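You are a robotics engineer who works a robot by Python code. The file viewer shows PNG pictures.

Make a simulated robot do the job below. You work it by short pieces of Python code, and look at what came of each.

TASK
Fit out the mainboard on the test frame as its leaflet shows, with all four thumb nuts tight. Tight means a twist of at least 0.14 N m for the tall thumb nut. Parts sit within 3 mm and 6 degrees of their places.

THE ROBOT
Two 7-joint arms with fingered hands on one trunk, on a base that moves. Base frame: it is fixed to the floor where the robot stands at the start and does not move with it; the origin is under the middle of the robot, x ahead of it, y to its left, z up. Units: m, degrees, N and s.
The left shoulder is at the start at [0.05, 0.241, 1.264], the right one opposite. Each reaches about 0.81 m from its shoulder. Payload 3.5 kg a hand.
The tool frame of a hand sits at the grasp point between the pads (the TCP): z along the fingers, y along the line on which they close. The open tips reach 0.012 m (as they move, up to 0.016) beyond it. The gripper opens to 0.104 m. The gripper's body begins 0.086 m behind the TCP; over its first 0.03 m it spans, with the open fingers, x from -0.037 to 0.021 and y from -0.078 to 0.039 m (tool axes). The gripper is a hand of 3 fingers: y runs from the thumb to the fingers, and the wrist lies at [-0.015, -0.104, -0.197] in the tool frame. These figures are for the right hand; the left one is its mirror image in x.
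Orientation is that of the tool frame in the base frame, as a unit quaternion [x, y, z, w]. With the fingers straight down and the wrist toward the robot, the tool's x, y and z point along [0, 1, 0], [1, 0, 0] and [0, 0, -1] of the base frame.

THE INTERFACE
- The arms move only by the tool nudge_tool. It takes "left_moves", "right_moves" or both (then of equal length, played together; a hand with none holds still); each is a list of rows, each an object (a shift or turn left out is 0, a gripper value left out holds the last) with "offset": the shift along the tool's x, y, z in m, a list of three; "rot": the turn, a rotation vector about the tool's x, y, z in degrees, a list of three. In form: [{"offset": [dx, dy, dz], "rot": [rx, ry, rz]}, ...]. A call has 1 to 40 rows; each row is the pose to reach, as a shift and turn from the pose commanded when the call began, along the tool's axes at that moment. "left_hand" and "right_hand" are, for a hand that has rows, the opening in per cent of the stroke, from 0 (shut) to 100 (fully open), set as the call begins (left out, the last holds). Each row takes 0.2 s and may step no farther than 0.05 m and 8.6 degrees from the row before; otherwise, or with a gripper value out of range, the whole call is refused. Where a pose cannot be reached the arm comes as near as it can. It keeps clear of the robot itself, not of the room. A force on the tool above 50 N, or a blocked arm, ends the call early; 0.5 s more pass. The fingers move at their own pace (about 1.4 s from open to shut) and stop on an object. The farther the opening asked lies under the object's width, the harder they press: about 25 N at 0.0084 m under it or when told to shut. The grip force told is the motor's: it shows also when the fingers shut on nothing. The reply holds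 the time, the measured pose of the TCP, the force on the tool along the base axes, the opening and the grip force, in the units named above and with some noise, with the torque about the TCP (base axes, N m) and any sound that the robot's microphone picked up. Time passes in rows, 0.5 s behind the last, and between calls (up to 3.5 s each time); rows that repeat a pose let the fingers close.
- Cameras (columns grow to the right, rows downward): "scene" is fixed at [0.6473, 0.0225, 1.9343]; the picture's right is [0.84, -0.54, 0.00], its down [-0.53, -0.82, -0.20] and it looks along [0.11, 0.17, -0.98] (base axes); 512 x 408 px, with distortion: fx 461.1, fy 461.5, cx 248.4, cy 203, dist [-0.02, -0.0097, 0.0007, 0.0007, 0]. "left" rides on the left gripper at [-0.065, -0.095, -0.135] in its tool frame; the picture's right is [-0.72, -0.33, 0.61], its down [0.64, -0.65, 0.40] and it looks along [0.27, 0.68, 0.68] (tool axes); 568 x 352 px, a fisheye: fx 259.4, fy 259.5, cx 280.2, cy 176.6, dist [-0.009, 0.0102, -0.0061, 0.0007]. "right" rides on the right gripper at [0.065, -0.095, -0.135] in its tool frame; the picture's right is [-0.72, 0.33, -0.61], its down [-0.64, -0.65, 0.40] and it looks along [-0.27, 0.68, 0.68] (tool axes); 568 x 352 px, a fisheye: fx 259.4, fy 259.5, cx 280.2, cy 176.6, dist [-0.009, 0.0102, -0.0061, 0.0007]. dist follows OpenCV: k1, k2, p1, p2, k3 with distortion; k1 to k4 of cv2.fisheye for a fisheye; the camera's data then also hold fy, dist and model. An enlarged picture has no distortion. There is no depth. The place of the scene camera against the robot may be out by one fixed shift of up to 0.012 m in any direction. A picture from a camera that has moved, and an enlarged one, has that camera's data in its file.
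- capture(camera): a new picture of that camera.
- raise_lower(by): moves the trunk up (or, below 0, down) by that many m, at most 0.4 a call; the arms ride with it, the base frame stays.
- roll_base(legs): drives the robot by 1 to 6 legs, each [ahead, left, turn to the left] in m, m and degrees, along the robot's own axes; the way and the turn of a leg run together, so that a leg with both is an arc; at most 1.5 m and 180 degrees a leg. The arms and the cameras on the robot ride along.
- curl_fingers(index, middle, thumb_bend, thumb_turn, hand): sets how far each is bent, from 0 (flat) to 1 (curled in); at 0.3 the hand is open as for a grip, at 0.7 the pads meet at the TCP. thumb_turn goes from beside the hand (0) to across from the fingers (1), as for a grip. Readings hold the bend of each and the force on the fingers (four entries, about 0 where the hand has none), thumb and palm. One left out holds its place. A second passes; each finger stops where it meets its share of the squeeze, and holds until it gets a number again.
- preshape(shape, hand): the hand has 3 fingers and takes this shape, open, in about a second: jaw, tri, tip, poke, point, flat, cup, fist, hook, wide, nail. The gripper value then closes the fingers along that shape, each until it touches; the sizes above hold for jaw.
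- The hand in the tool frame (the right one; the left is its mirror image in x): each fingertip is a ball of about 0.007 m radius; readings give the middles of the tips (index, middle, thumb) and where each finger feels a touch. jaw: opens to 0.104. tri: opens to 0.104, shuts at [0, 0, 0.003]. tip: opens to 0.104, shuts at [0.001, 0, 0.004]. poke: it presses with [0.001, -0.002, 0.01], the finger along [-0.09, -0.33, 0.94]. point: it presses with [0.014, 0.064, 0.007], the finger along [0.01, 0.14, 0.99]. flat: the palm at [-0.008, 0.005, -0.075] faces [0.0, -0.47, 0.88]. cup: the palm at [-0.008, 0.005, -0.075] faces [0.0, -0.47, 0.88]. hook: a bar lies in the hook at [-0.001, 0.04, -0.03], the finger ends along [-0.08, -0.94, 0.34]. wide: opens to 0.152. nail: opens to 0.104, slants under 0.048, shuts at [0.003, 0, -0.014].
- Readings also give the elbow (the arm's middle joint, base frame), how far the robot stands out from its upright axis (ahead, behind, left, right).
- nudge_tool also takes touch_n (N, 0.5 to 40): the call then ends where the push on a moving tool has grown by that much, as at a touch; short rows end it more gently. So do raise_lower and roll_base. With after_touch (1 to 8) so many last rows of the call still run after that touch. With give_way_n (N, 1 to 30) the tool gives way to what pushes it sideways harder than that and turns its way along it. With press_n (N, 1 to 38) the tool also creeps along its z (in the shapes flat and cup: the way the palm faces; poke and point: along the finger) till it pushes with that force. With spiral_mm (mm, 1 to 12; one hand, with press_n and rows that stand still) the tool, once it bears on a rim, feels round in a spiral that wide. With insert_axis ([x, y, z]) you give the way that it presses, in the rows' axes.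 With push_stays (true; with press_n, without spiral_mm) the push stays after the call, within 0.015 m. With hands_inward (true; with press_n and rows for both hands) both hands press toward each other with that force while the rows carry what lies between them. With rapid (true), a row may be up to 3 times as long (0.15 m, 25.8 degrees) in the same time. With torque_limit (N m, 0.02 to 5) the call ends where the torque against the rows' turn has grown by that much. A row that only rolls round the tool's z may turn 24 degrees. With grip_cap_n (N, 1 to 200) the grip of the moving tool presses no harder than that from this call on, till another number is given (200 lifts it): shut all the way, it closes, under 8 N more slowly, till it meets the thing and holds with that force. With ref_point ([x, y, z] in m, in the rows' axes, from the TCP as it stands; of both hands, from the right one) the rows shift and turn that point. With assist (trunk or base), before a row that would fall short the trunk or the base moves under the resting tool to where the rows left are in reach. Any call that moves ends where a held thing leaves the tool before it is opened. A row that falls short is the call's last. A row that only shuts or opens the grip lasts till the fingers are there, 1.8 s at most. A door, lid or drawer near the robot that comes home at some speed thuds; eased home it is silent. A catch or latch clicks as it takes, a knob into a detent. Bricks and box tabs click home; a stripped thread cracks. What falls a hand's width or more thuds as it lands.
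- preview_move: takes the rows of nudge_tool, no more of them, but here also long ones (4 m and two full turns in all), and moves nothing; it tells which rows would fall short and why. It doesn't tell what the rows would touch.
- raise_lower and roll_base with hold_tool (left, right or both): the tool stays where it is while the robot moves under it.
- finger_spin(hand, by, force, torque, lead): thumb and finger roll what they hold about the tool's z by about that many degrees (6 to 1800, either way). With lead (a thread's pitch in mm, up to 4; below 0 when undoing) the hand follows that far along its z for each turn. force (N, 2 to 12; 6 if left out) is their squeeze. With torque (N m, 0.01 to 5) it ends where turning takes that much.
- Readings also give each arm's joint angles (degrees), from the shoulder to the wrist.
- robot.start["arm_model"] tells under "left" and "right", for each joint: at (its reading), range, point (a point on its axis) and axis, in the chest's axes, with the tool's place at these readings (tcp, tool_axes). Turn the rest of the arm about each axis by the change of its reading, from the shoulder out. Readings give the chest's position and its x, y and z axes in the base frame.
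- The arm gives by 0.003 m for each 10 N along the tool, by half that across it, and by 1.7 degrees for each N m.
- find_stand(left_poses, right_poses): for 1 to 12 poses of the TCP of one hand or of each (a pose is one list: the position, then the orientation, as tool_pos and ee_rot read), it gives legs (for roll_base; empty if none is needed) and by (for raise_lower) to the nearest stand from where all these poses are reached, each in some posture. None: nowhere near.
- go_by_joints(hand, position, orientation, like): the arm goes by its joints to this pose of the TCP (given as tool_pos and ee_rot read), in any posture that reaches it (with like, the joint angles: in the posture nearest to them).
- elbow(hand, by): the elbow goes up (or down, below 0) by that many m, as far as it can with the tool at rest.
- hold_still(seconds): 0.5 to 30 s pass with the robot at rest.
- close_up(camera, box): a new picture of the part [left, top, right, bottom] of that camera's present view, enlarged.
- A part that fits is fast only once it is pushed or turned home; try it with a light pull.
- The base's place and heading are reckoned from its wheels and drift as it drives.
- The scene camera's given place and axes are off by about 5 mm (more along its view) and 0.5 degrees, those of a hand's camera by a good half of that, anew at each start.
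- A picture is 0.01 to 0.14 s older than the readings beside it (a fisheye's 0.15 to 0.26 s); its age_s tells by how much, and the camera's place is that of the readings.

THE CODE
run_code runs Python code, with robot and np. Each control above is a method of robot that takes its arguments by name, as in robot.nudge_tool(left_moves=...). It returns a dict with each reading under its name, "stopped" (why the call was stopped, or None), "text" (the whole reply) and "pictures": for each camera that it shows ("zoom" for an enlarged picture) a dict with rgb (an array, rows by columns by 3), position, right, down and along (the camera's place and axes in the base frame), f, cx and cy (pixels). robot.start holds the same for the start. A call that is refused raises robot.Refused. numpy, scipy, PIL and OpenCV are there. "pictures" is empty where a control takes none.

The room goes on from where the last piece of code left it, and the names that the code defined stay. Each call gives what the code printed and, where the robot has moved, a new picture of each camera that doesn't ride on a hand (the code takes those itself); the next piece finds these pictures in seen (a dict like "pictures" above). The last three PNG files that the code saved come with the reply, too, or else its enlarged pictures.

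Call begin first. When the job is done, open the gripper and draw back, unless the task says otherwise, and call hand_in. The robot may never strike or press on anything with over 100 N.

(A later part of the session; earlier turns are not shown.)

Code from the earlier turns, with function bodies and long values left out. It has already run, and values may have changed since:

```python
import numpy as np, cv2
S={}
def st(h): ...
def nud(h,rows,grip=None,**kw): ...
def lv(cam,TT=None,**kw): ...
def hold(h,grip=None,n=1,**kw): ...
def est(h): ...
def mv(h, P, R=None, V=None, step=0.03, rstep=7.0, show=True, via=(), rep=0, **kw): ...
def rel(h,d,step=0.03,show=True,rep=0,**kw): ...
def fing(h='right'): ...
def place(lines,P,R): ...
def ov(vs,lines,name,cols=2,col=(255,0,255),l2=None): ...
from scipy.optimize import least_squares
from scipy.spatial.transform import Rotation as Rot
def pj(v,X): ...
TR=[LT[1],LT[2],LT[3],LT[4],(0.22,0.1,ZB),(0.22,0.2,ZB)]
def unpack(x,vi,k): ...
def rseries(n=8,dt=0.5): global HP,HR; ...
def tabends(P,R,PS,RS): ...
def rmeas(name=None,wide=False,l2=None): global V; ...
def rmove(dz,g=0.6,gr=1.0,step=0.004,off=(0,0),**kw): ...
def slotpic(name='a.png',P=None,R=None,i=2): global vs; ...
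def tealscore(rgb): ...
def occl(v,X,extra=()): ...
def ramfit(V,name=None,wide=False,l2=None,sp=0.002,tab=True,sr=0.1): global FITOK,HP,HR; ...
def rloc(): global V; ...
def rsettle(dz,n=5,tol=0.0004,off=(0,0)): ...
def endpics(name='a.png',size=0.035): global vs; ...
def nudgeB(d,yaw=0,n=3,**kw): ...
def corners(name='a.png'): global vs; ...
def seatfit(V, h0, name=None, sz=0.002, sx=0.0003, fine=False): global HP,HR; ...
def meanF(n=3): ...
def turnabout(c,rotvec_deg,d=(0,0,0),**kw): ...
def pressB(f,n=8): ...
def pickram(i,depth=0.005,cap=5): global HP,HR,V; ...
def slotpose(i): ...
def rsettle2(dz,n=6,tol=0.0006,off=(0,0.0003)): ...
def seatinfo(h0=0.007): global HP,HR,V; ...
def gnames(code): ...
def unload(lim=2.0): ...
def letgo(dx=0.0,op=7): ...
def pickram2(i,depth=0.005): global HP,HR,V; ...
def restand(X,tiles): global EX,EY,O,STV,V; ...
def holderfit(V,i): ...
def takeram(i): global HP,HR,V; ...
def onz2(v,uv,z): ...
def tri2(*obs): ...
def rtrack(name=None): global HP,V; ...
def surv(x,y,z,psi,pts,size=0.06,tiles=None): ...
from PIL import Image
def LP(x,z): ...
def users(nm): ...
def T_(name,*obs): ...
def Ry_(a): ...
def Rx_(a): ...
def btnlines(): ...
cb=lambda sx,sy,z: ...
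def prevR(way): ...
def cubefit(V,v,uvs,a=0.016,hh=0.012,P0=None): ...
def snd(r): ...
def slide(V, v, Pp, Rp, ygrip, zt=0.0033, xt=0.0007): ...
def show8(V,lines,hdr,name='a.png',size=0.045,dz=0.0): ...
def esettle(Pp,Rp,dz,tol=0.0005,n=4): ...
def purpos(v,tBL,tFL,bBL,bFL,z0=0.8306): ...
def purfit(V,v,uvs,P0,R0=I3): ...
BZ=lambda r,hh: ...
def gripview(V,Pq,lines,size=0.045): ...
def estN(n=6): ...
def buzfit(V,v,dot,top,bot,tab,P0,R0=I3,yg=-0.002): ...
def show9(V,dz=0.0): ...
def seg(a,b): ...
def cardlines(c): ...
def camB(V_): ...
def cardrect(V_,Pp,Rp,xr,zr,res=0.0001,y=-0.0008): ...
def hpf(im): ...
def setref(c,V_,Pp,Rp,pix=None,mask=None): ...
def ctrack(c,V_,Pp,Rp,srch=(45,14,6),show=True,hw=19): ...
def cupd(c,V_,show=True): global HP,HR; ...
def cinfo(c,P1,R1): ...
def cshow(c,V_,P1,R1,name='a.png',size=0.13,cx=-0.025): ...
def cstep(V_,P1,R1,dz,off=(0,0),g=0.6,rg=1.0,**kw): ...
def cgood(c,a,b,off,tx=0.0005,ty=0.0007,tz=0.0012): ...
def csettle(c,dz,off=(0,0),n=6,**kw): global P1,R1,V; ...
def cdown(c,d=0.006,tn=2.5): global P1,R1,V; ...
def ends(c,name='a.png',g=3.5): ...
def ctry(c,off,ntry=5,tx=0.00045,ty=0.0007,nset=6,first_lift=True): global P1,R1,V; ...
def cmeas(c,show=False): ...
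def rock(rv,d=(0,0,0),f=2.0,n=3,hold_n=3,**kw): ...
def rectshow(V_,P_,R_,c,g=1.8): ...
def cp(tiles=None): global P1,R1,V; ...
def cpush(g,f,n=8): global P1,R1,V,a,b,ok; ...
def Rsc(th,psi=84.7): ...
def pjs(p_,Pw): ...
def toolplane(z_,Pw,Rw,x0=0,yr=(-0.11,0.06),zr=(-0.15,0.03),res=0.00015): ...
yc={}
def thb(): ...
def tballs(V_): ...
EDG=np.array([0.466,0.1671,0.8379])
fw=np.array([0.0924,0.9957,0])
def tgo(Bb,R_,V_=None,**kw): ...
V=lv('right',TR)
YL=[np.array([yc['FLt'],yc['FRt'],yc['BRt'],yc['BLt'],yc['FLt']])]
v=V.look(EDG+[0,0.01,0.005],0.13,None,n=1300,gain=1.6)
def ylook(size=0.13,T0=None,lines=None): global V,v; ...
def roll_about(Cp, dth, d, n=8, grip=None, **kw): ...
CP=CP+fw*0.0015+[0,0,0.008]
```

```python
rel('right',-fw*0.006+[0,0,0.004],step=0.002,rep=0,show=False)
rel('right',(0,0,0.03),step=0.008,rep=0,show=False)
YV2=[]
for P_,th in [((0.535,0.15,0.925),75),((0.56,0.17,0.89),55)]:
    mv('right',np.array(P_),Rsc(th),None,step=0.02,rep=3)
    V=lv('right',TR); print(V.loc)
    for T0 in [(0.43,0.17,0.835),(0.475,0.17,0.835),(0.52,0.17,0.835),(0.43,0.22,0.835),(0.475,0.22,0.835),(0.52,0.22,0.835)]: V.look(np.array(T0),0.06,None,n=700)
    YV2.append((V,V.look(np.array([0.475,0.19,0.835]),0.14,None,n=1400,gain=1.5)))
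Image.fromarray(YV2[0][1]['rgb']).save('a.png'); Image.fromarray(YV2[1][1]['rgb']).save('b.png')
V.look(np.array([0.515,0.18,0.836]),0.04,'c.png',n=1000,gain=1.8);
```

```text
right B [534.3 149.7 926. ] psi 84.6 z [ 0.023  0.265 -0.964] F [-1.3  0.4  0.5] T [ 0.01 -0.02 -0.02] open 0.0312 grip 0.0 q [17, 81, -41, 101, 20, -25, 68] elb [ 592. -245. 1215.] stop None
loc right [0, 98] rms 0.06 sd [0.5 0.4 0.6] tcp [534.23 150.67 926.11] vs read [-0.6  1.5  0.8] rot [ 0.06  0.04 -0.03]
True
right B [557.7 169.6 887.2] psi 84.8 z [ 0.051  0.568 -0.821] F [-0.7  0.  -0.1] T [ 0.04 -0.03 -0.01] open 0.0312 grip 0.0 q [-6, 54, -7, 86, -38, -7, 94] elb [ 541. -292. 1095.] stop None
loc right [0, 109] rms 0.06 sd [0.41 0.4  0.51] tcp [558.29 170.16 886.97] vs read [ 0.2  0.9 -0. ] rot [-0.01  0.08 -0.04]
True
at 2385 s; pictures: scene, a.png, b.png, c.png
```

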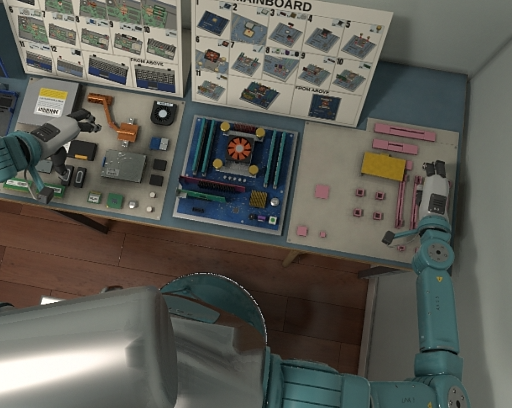

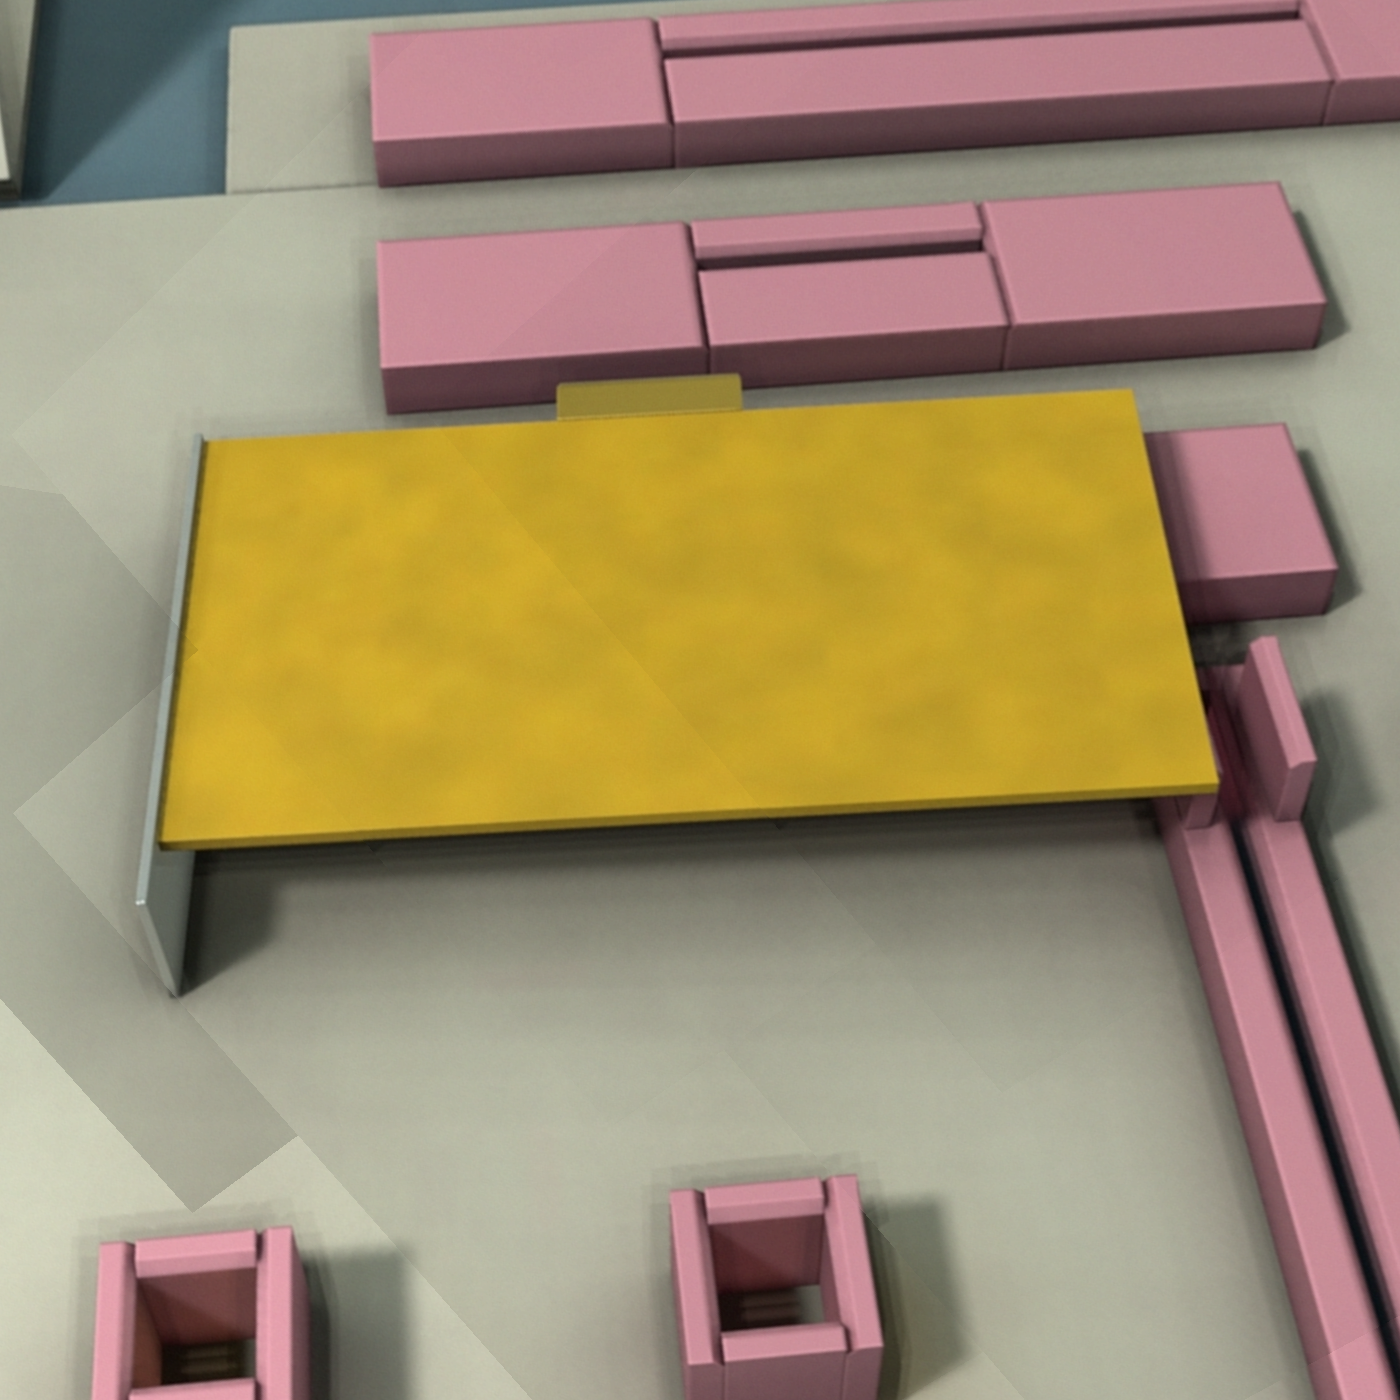

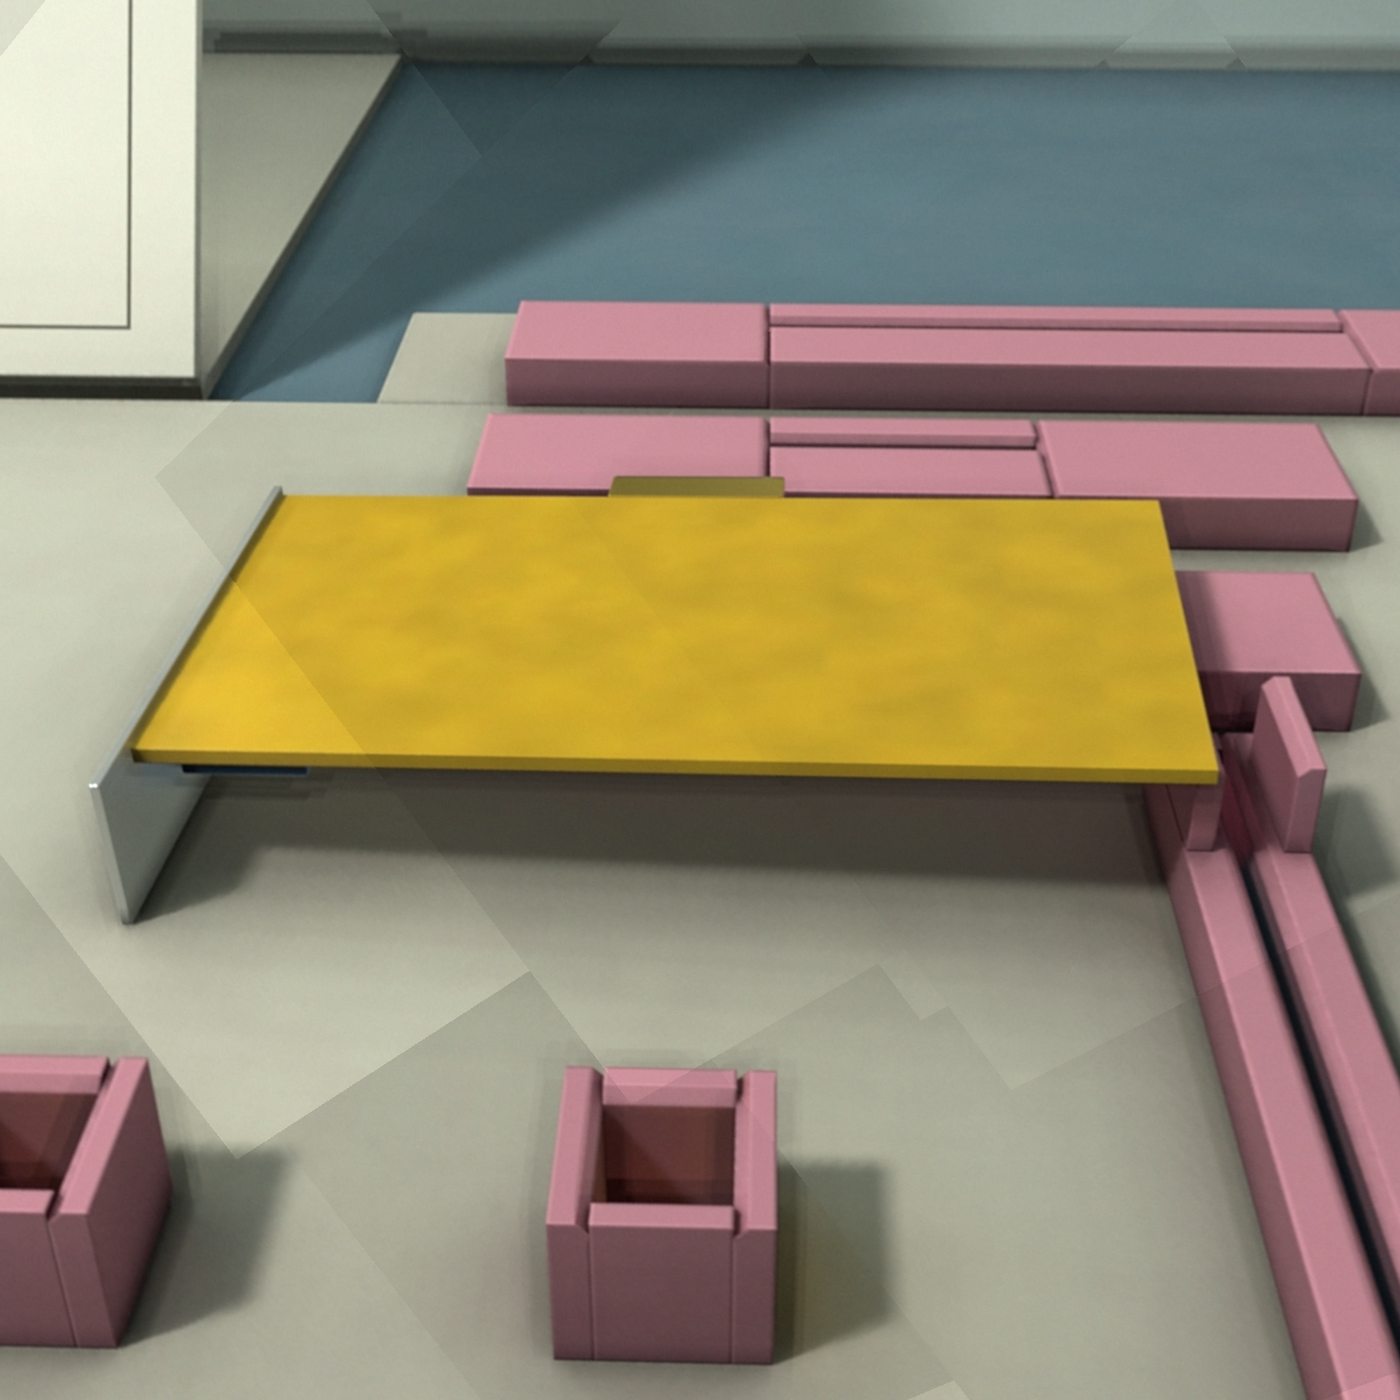

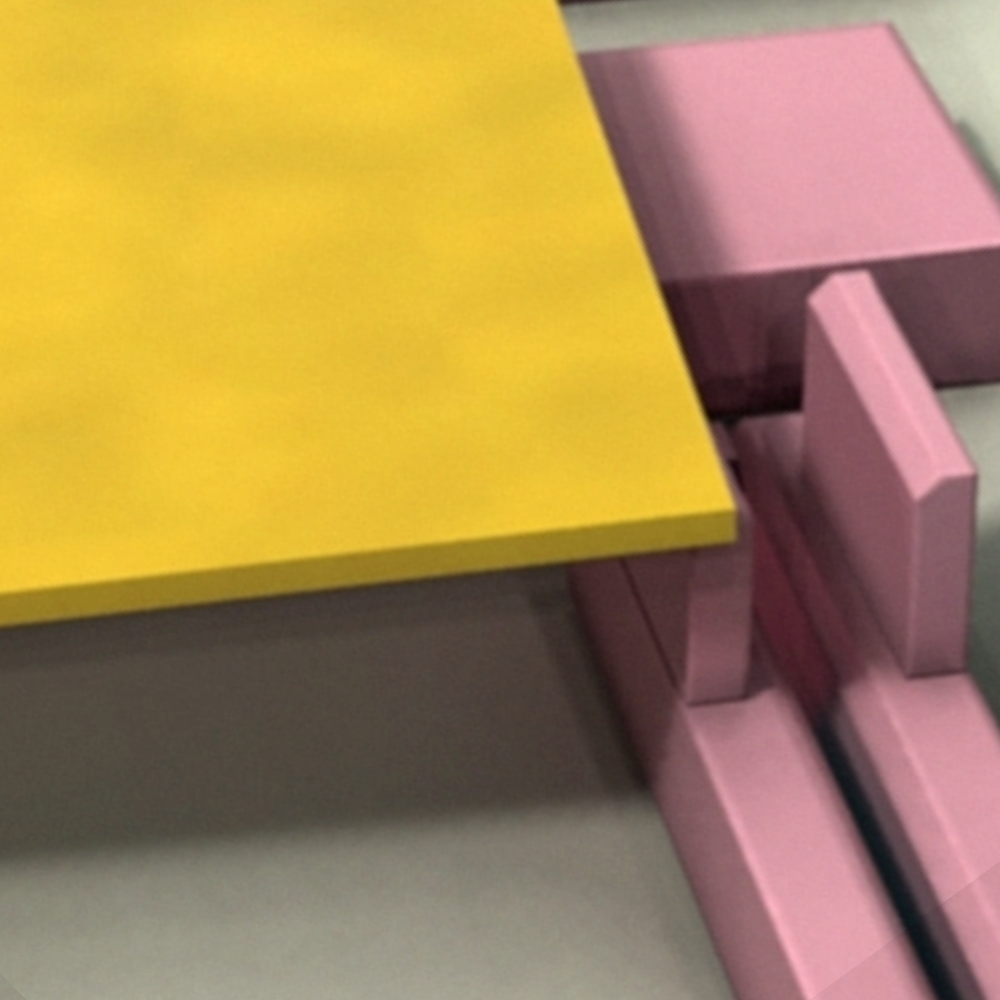

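```python
va,vb=YV2[0][1],YV2[1][1]
yc={}
yc['FLt']=T_('front left top',(va,(160,841)),(vb,(135,748)))
yc['FRt']=T_('front right top',(va,(1217,782)),(vb,(1217,770)))
yc['FRb']=T_('front right bot',(va,(1216,792)),(vb,(1216,785)))
yc['BLt']=T_('back left top',(va,(205,441)),(vb,(282,496)))
yc['BRt']=T_('back right top',(va,(1133,389)),(vb,(1159,500)))
T_('bracket top',(va,(141,903)),(vb,(94,786))); T_('bracket low',(va,(177,997)),(vb,(128,923)))
T_('guide R top front',(va,(1315,761)),(vb,(1326,770))); T_('guide R top back',(va,(1276,637)),(vb,(1287,678)))
T_('guide L foot',(va,(1185,828)),(vb,(1187,850)))
YL=[np.array([yc['FLt'],yc['FRt'],yc['BRt'],yc['BLt'],yc['FLt']])]
```

```text
front left top [422.37 175.7  837.5 ] [array([-0.2,  0.1]), array([ 0.3, -0.1])]
front right top [521.94 169.84 841.01] [array([-0.7,  0.1]), array([ 0.7, -0.1])]
front right bot [522.12 169.93 839.33] [array([-0.9,  0.1]), array([ 0.9, -0.1])]
back left top [425.24 229.55 837.51] [array([-1.6,  0.8]), array([ 1.6, -0.5])]
back right top [525.32 223.28 841.54] [array([-0.3,  0.1]), array([ 0.3, -0. ])]
bracket top [421.   167.81 838.57] [array([-1. ,  0.6]), array([ 1.1, -0.5])]
bracket low [421.85 167.66 823.08] [array([-1.3,  0.9]), array([ 1.5, -0.7])]
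guide R top front [532.5  172.69 839.31] [array([-0.2,  0. ]), array([ 0.3, -0. ])]
guide R top back [532.44 188.37 839.6 ] [array([-1.6,  0.2]), array([ 1.7, -0.2])]
guide L foot [521.21 172.91 829.93] [array([-0.6,  0.1]), array([ 0.7, -0.1])]
at 2385 s; pictures: none, as the robot has not moved
```

```python
hold('right',27,3); fing()
TH=np.array([0.0,thb()[1],0.003])
fw=np.array([0.0587,0.9983,0]); AXE=np.array([0.9983,-0.0587,0])
EDG=np.array([0.502,0.1711,0.8387])
R64=Rsc(64,86.6)
tgo(EDG-fw*0.010+[0,0,0.04],R64,None,step=0.015,rep=1)
V=lv('right',TR)
tgo(EDG-fw*0.010+[0,0,0.006],R64,V,step=0.006,rep=3,touch_n=3)
V=lv('right',TR); print((np.array(tballs(V))*1000).round(1))
tgo(EDG-fw*0.009+[0,0,-0.0055],R64,V,step=0.0015,rep=3,touch_n=1.5); fing()
ylook(T0=(0.485,0.18,0.842))
```

```text
jaw open 0.0284 grip 0.1 ff [0.0, 0.1, 0.0, 0.0, 0.0, 0.1] tips [[6.2, 21.1, 4.1], [-11.4, 21.8, 4.0], [-0.4, -19.4, 2.6]] touch None
right B [506.1 178.  890.1] psi 86.3 z [ 0.028  0.431 -0.902] F [ 0.3 -1.8  0.4] T [-0.01  0.    0.  ] open 0.0292 grip 0.1 q [11, 68, -36, 95, -14, -22, 87] elb [ 572. -244. 1148.] stop None
loc right [0, 116] rms 0.14 sd [0.44 0.26 0.7 ] tcp [508.41 179.14 890.78] vs read [2.8 1.2 0.6] rot [ 0.89 -0.12 -0.05]
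right B [498.8 173.6 854.8] psi 86.8 z [ 0.022  0.425 -0.905] F [0.4 0.3 1.4] T [-0.01 -0.01 -0.04] open 0.0292 grip 0.2 q [9, 61, -34, 90, -19, -19, 87] elb [ 554. -246. 1122.] stop None
loc right [0, 72] rms 0.04 sd [0.47 0.38 0.52] tcp [498.13 174.69 854.92] vs read [-0.6  1.  -0.1] rot [ 0.01 -0.01 -0.01]
[[493.1 195.8 860.2]
 [510.7 195.5 860.6]
 [497.  155.9 842.5]]
right B [503.8 176.9 844.1] psi 86.4 z [ 0.03   0.435 -0.9  ] F [-0.2 -0.6  1.2] T [-0.04 -0.01 -0.01] open 0.0287 grip 0.1 q [8, 59, -32, 87, -22, -17, 87] elb [ 549. -248. 1109.] stop stopped in row 11 (right hand): the force on the tool changed by as much as was asked; the commanded pose now lies on the row's line, as far along as the tool got
jaw open 0.0287 grip 0.1 ff [0.0, 0.0, 0.0, 0.1, 1.5, 0.0] tips [[6.2, 21.1, 4.1], [-11.4, 21.8, 4.0], [-0.2, -20.8, 2.5]] touch [None, None, [0.0043, -0.0235, 0.0111]]
loc right [0, 68] rms 0.05 sd [0.47 0.39 0.52] tcp [502.93 177.59 844.41] vs read [-0.7  1.2 -0.2] rot [-0.01  0.03 -0.04]
balls [[498.0, 198.7, 849.9], [515.6, 198.2, 850.4], [502.1, 160.0, 833.1]]
at 2392 s; pictures: scene, a.png
```

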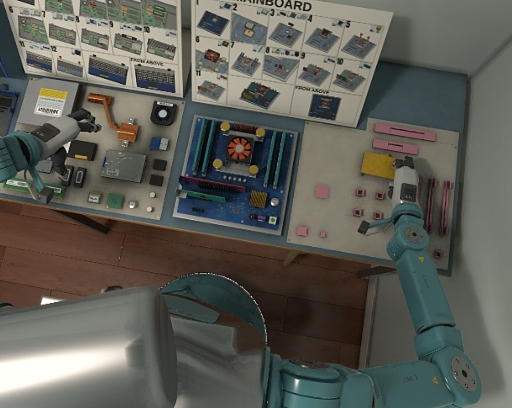

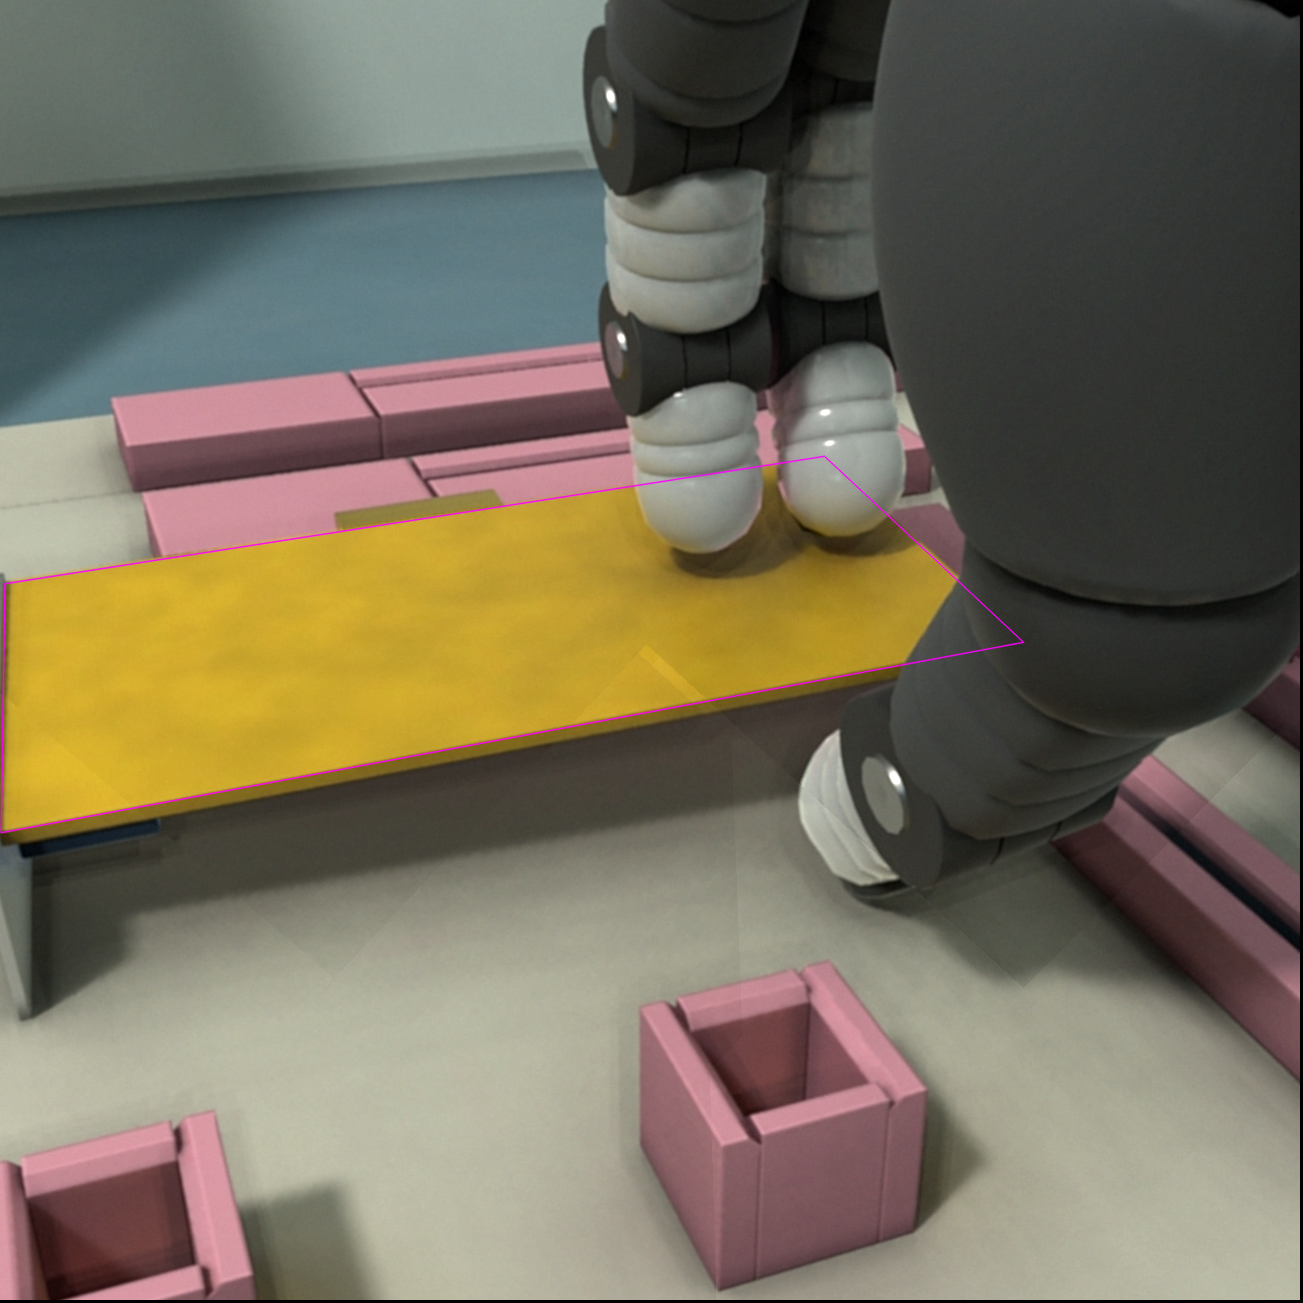

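```python
def roll_about(Cp,dth,d,n=8,grip=None,rep=2,**kw):
    V_=est('right'); ax=AXE; rows=[]
    for i in range(1,n+1):
        s_=i/n; Rr=Rot.from_rotvec(ax*np.radians(dth*s_)).as_matrix()
        Pn=Cp+np.array(d)*s_+Rr@(V_.P-Cp)
        rows.append({'offset':[float(x_) for x_ in V_.Rt.T@(Pn-V_.P)],'rot':[float(x_) for x_ in V_.Rt.T@ax*dth*s_]})
    return nud('right',rows+[rows[-1]]*rep,grip,**kw)
rel('right',(0,0,0.0008),step=0.0008,rep=0,show=False)
rel('right',fw*0.006,step=0.001,rep=2); fing()
V=lv('right',TR); tb_=tballs(V); print((np.array(tb_)*1000).round(1))
roll_about(tballs(est('right'))[2],-4,(0,0,-0.0003),n=6); st('right'); fing()
ylook(T0=(0.48,0.18,0.842),size=0.14)
```

```text
right B [502.6 182.6 844.5] psi 86.4 z [ 0.03   0.435 -0.9  ] F [-0.1  0.  -0.4] T [ 0.03 -0.05 -0.02] open 0.0305 grip 0.1 q [10, 58, -33, 86, -21, -17, 86] elb [ 546. -243. 1106.] stop None
jaw open 0.0305 grip 0.1 ff [0.1, 0.0, 0.0, 0.0, 0.0, 0.1] tips [[6.2, 21.1, 4.1], [-11.4, 21.8, 4.0], [-0.4, -21.8, 2.2]] touch None
loc right [0, 68] rms 0.05 sd [0.45 0.37 0.51] tcp [503.03 182.92 844.89] vs read [-0.   0.4  0.1] rot [ 0.01  0.02 -0.01]
[[498.1 204.  850.4]
 [515.7 203.5 850.9]
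 [502.3 164.3 833.4]]
right B [504.9 182.2 843.3] psi 86.4 z [ 0.028  0.375 -0.927] F [0.2 0.3 1.8] T [0.01 0.02 0.  ] open 0.0278 grip 0.1 q [17, 62, -42, 86, -11, -19, 82] elb [ 554. -228. 1128.] stop None
jaw open 0.0278 grip 0.1 ff [0.1, 0.6, 0.0, 0.0, 1.6, 0.1] tips [[6.2, 21.1, 4.1], [-11.4, 21.8, 4.0], [-0.1, -21.2, 2.4]] touch [None, [-0.0077, 0.0193, 0.0122], [0.0046, -0.0246, 0.0113]]
loc right [0, 61] rms 0.06 sd [0.48 0.39 0.51] tcp [503.77 183.97 843.42] vs read [-1.4  1.3  0.2] rot [0.01 0.03 0.01]
balls [[498.9, 205.4, 847.5], [516.5, 204.9, 848.0], [502.8, 165.3, 833.2]]
at 2397 s; pictures: scene, a.png
```

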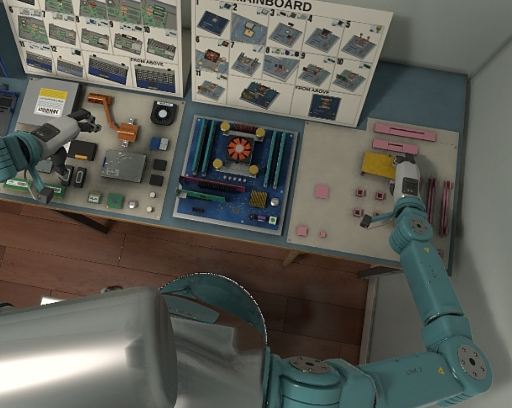

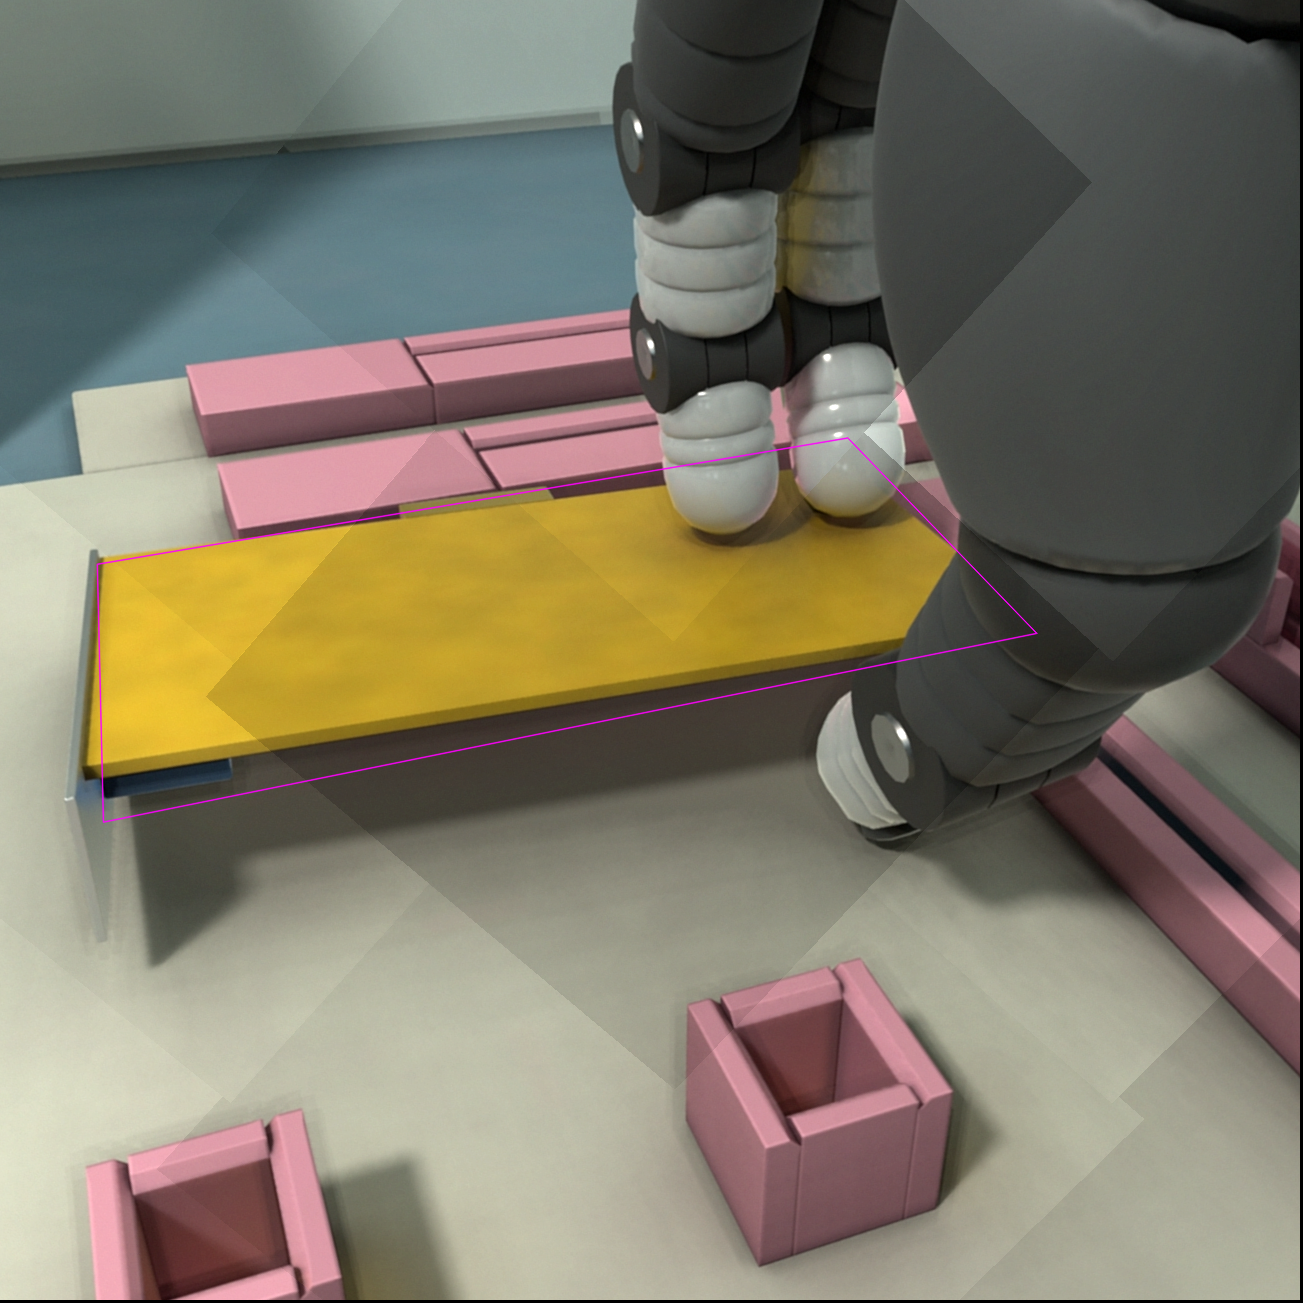

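```python
def fmid():
    b_=tballs(est('right')); return (b_[0]+b_[1])/2
for g_ in (23.5,20):
    V_=est('right')
    roll_about(fmid(),0.8,V_.Rt[:,1]*0.00175+[0,0,-0.0003],n=2,grip=g_,rep=3,grip_cap_n=2.5); st('right'); fing()
ylook(T0=(0.48,0.18,0.842),size=0.14)
```

```text
right B [504.8 184.4 842.6] psi 86.5 z [ 0.027  0.383 -0.923] F [0.1 0.5 1.2] T [0.01 0.01 0.  ] open 0.0249 grip 0.0 q [16, 61, -41, 85, -12, -18, 82] elb [ 550. -228. 1119.] stop None
jaw open 0.0249 grip 0.0 ff [0.0, 0.6, 0.0, 0.1, 0.0, 0.1] tips [[5.5, 19.8, 3.7], [-11.3, 20.4, 3.9], [0.1, -19.4, 3.6]] touch [None, [-0.0061, 0.0178, 0.012], None]
right B [504.  186.1 843. ] psi 86.4 z [ 0.026  0.392 -0.92 ] F [ 0.4 -1.4  0. ] T [ 0.03  0.01 -0.03] open 0.0213 grip 2.3 q [16, 60, -40, 85, -13, -18, 83] elb [ 551. -229. 1119.] stop None
jaw open 0.0213 grip 2.3 ff [0.0, 0.1, 0.0, 0.0, 0.2, 0.0] tips [[6.2, 16.3, 4.7], [-11.4, 16.6, 4.3], [0.3, -15.9, 1.9]] touch None
loc right [0, 62] rms 0.07 sd [0.48 0.39 0.51] tcp [504.25 187.81 843.05] vs read [-0.8  1.9 -0.2] rot [-0.    0.04 -0.05]
balls [[499.1, 205.0, 845.1], [516.7, 204.0, 845.6], [503.1, 174.0, 835.1]]
at 2400 s; pictures: scene, a.png
```

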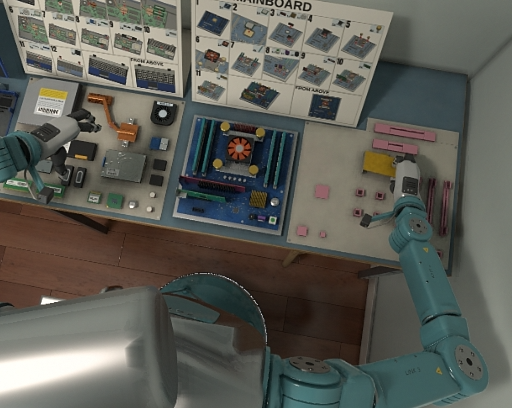

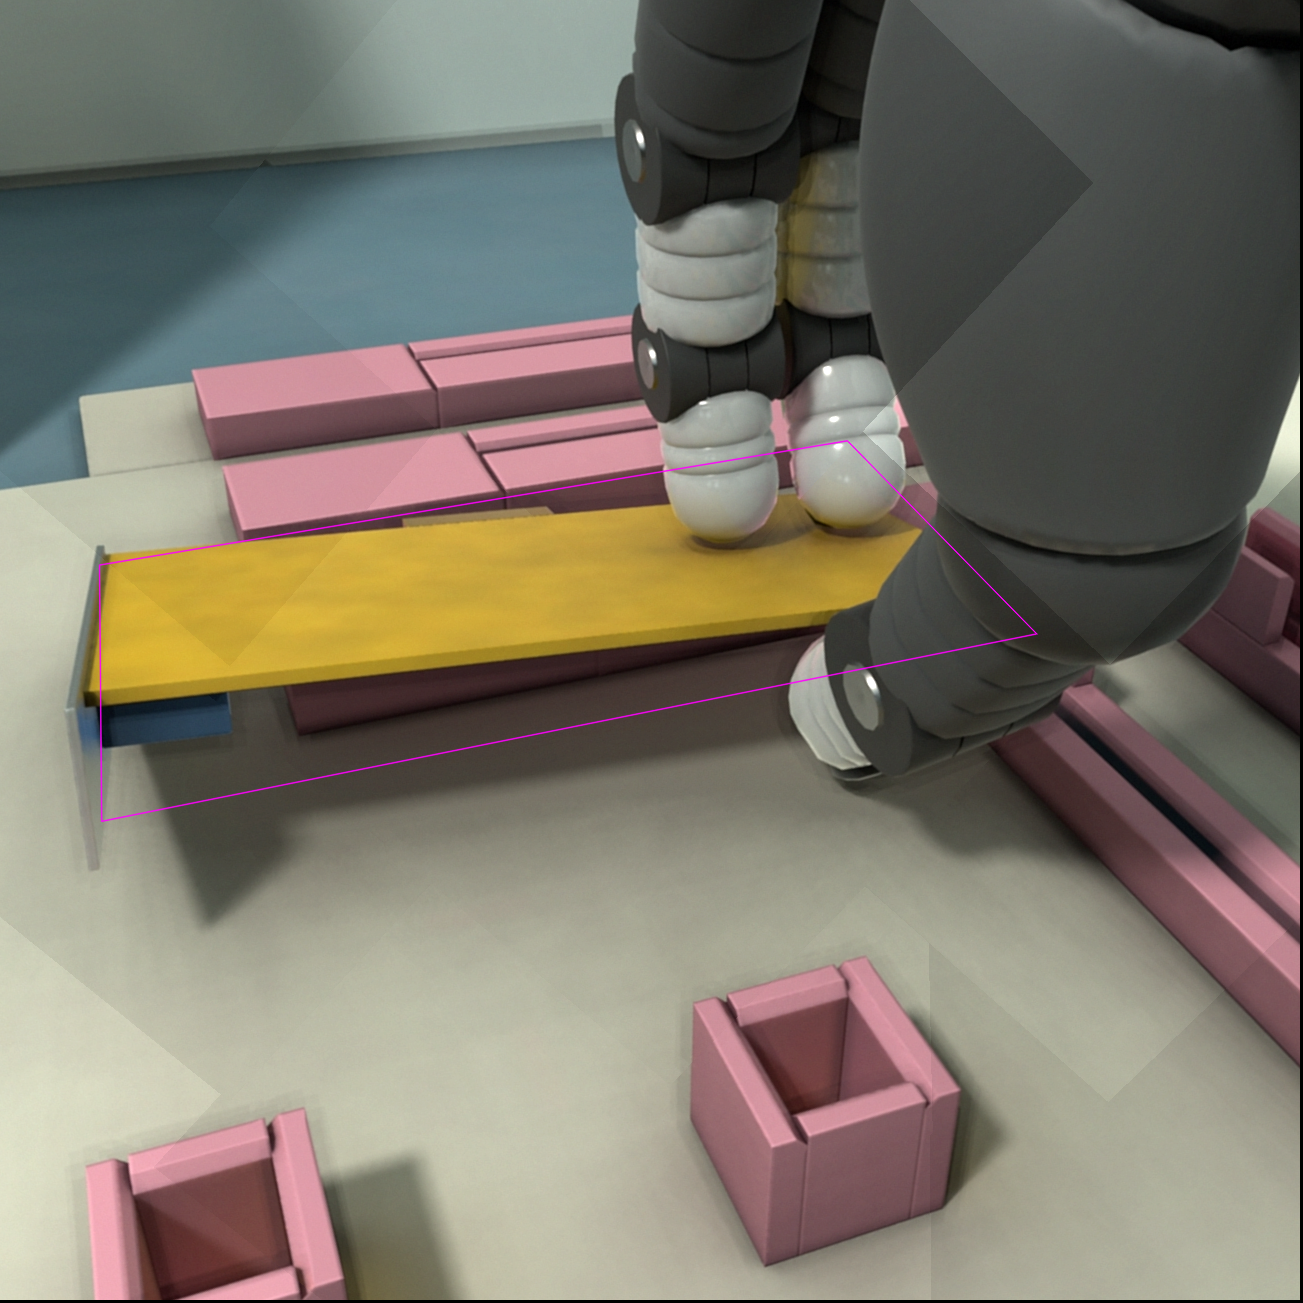

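```python
def edgept():
    V_=est('right'); return V_.P+V_.Rt@(np.array(S['right_fingertips'][2])+np.array([0,0.0035,-0.0085]))
for g_,dth in ((14,4),(10.5,4)):
    V_=est('right')
    roll_about(edgept(),dth,-V_.Rt[:,1]*0.0012+[0,0,0.0005],n=3,grip=g_,rep=3); st('right'); fing()
ylook(T0=(0.48,0.18,0.845),size=0.14)
```

```text
right B [502.6 185.4 845.4] psi 86.4 z [ 0.034  0.458 -0.888] F [0.  0.1 0.1] T [0.   0.01 0.  ] open 0.0148 grip 1.8 q [9, 56, -30, 85, -23, -16, 86] elb [ 541. -247. 1099.] stop None
jaw open 0.0148 grip 1.8 ff [0.1, 0.2, 0.0, 0.0, 0.3, 0.1] tips [[5.4, 14.3, 4.1], [-10.3, 14.0, 4.2], [0.7, -13.1, 2.9]] touch None
right B [502.1 186.7 846.3] psi 86.6 z [ 0.036  0.49  -0.871] F [0.4 0.3 0.3] T [ 0.01 -0.01  0.02] open 0.0111 grip 0.0 q [6, 53, -25, 84, -28, -14, 86] elb [ 535. -255. 1087.] stop stopped in row 3 (right hand): the held thing left the tool; the commanded pose is now the measured one
jaw open 0.0111 grip 0.0 ff [0.0, 0.4, 0.1, 0.0, 0.1, 0.1] tips [[5.9, 12.0, 4.2], [-10.9, 12.1, 4.5], [0.4, -13.9, 3.1]] touch [None, [-0.0069, 0.0093, 0.0116], None]
loc right [0, 73] rms 0.07 sd [0.43 0.38 0.51] tcp [502.07 187.31 845.14] vs read [-0.3  1.9 -1.3] rot [-0.03 -0.01  0.  ]
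balls [[497.0, 200.2, 847.4], [513.7, 199.3, 847.3], [501.0, 176.8, 835.6]]
at 2403 s; pictures: scene, a.png
```

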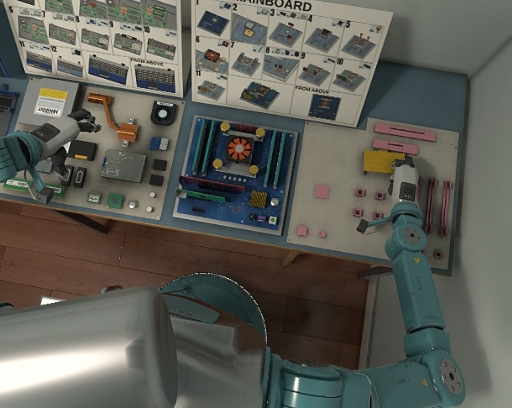

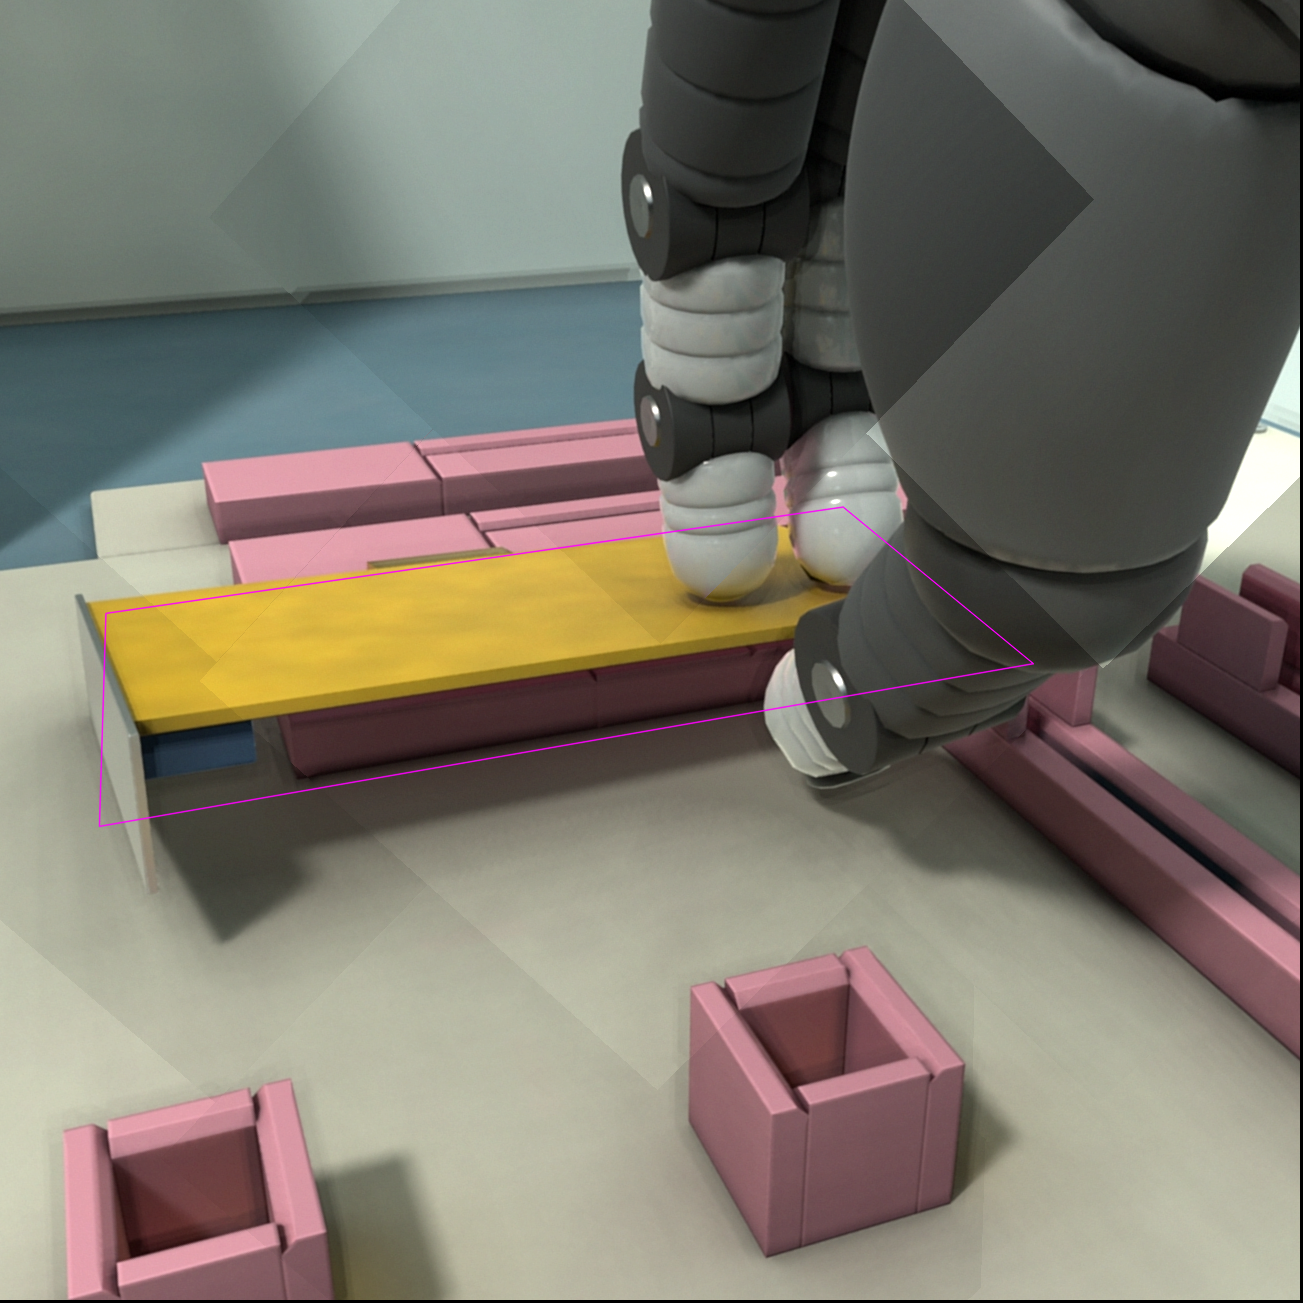

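```python
def yfit(obs,P0=None,R0=None,edges=(),show=True):
    # obs: (view, model point mm, uv); edges: (view, p0 mm, p1 mm, uv)
    if P0 is None: P0=np.array([0.474,0.23,0.838]); R0=Rx_(80)
    def pose(x_): return P0+x_[:3],Rot.from_rotvec(x_[3:]).as_matrix()@R0
    def res(x_):
        P_,R_=pose(x_); o=[]
        for v_,m_,uv in obs: o+=list(np.array(pj(v_,P_+R_@np.array(m_)/1000)).ravel()[:2]-np.array(uv))
        for v_,m0,m1,uv in edges:
            a_=np.array(pj(v_,P_+R_@np.array(m0)/1000)).ravel()[:2]; b_=np.array(pj(v_,P_+R_@np.array(m1)/1000)).ravel()[:2]
            d_=(b_-a_)/np.linalg.norm(b_-a_); q_=np.array(uv)-a_; o.append(d_[0]*q_[1]-d_[1]*q_[0])
        return np.array(o)
    so=least_squares(res,np.zeros(6),x_scale=[1e-3]*3+[1e-2]*3); P_,R_=pose(so.x)
    if show:
        print('res',so.fun.round(1))
        for n_,m_ in [('BL',(-48.2,-0.8,0)),('BR',(51.8,-0.8,0)),('FL',(-48.2,-0.8,54)),('FR',(51.8,-0.8,54)),('F30',(30,-0.8,54)),('brk far low',(-48.8,-14.4,0)),('brk front low',(-48.8,-14.4,62)),('tab',(0,-0.8,-5.5))]: print(' ',n_,((P_+R_@np.array(m_)/1000)*1000).round(1))
        print('  x',R_[:,0].round(3),'z',R_[:,2].round(3))
    return P_,R_
vz=V.look(np.array([0.45,0.205,0.842]),0.085,None,n=1400,gain=1.6); Image.fromarray(vz['rgb']).save('b.png')
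Py,Ry=yfit([(v,(-48.2,0.8,0),(90,604)),(v,(-48.2,0.8,54),(135,722)),(v,(-48.8,1.3,62),(133,736)),(v,(-48.8,-14.4,62),(153,892)),(v,(-10,0.9,-5.5),(368,563)),(v,(10,0.9,-5.5),(500,548))],edges=[(v,(-48.2,0.8,54),(51.8,0.8,54),(790,627)),(v,(-48.2,0.8,0),(51.8,0.8,0),(783,527))])
ov([v],place(cardlines('yellow'),Py,Ry),'a.png',cols=1)
```

```text
res [-0.1 -0.2 -1.9 -2.7  1.7  2.9  0.  -0.6 -0.2  0.5  0.6  1.   0.   0.7]
  BL [423.4 237.5 834.2]
  BR [523.1 243.3 830.1]
  FL [426.8 184.2 842.3]
  FR [526.5 190.  838.2]
  F30 [504.8 188.7 839.1]
  brk far low [422.3 235.4 820.8]
  brk front low [426.3 174.2 830.1]
  tab [471.1 245.7 831.4]
  x [ 0.997  0.058 -0.041] z [ 0.064 -0.987  0.15 ]
at 2403 s; pictures: b.png, a.png
```

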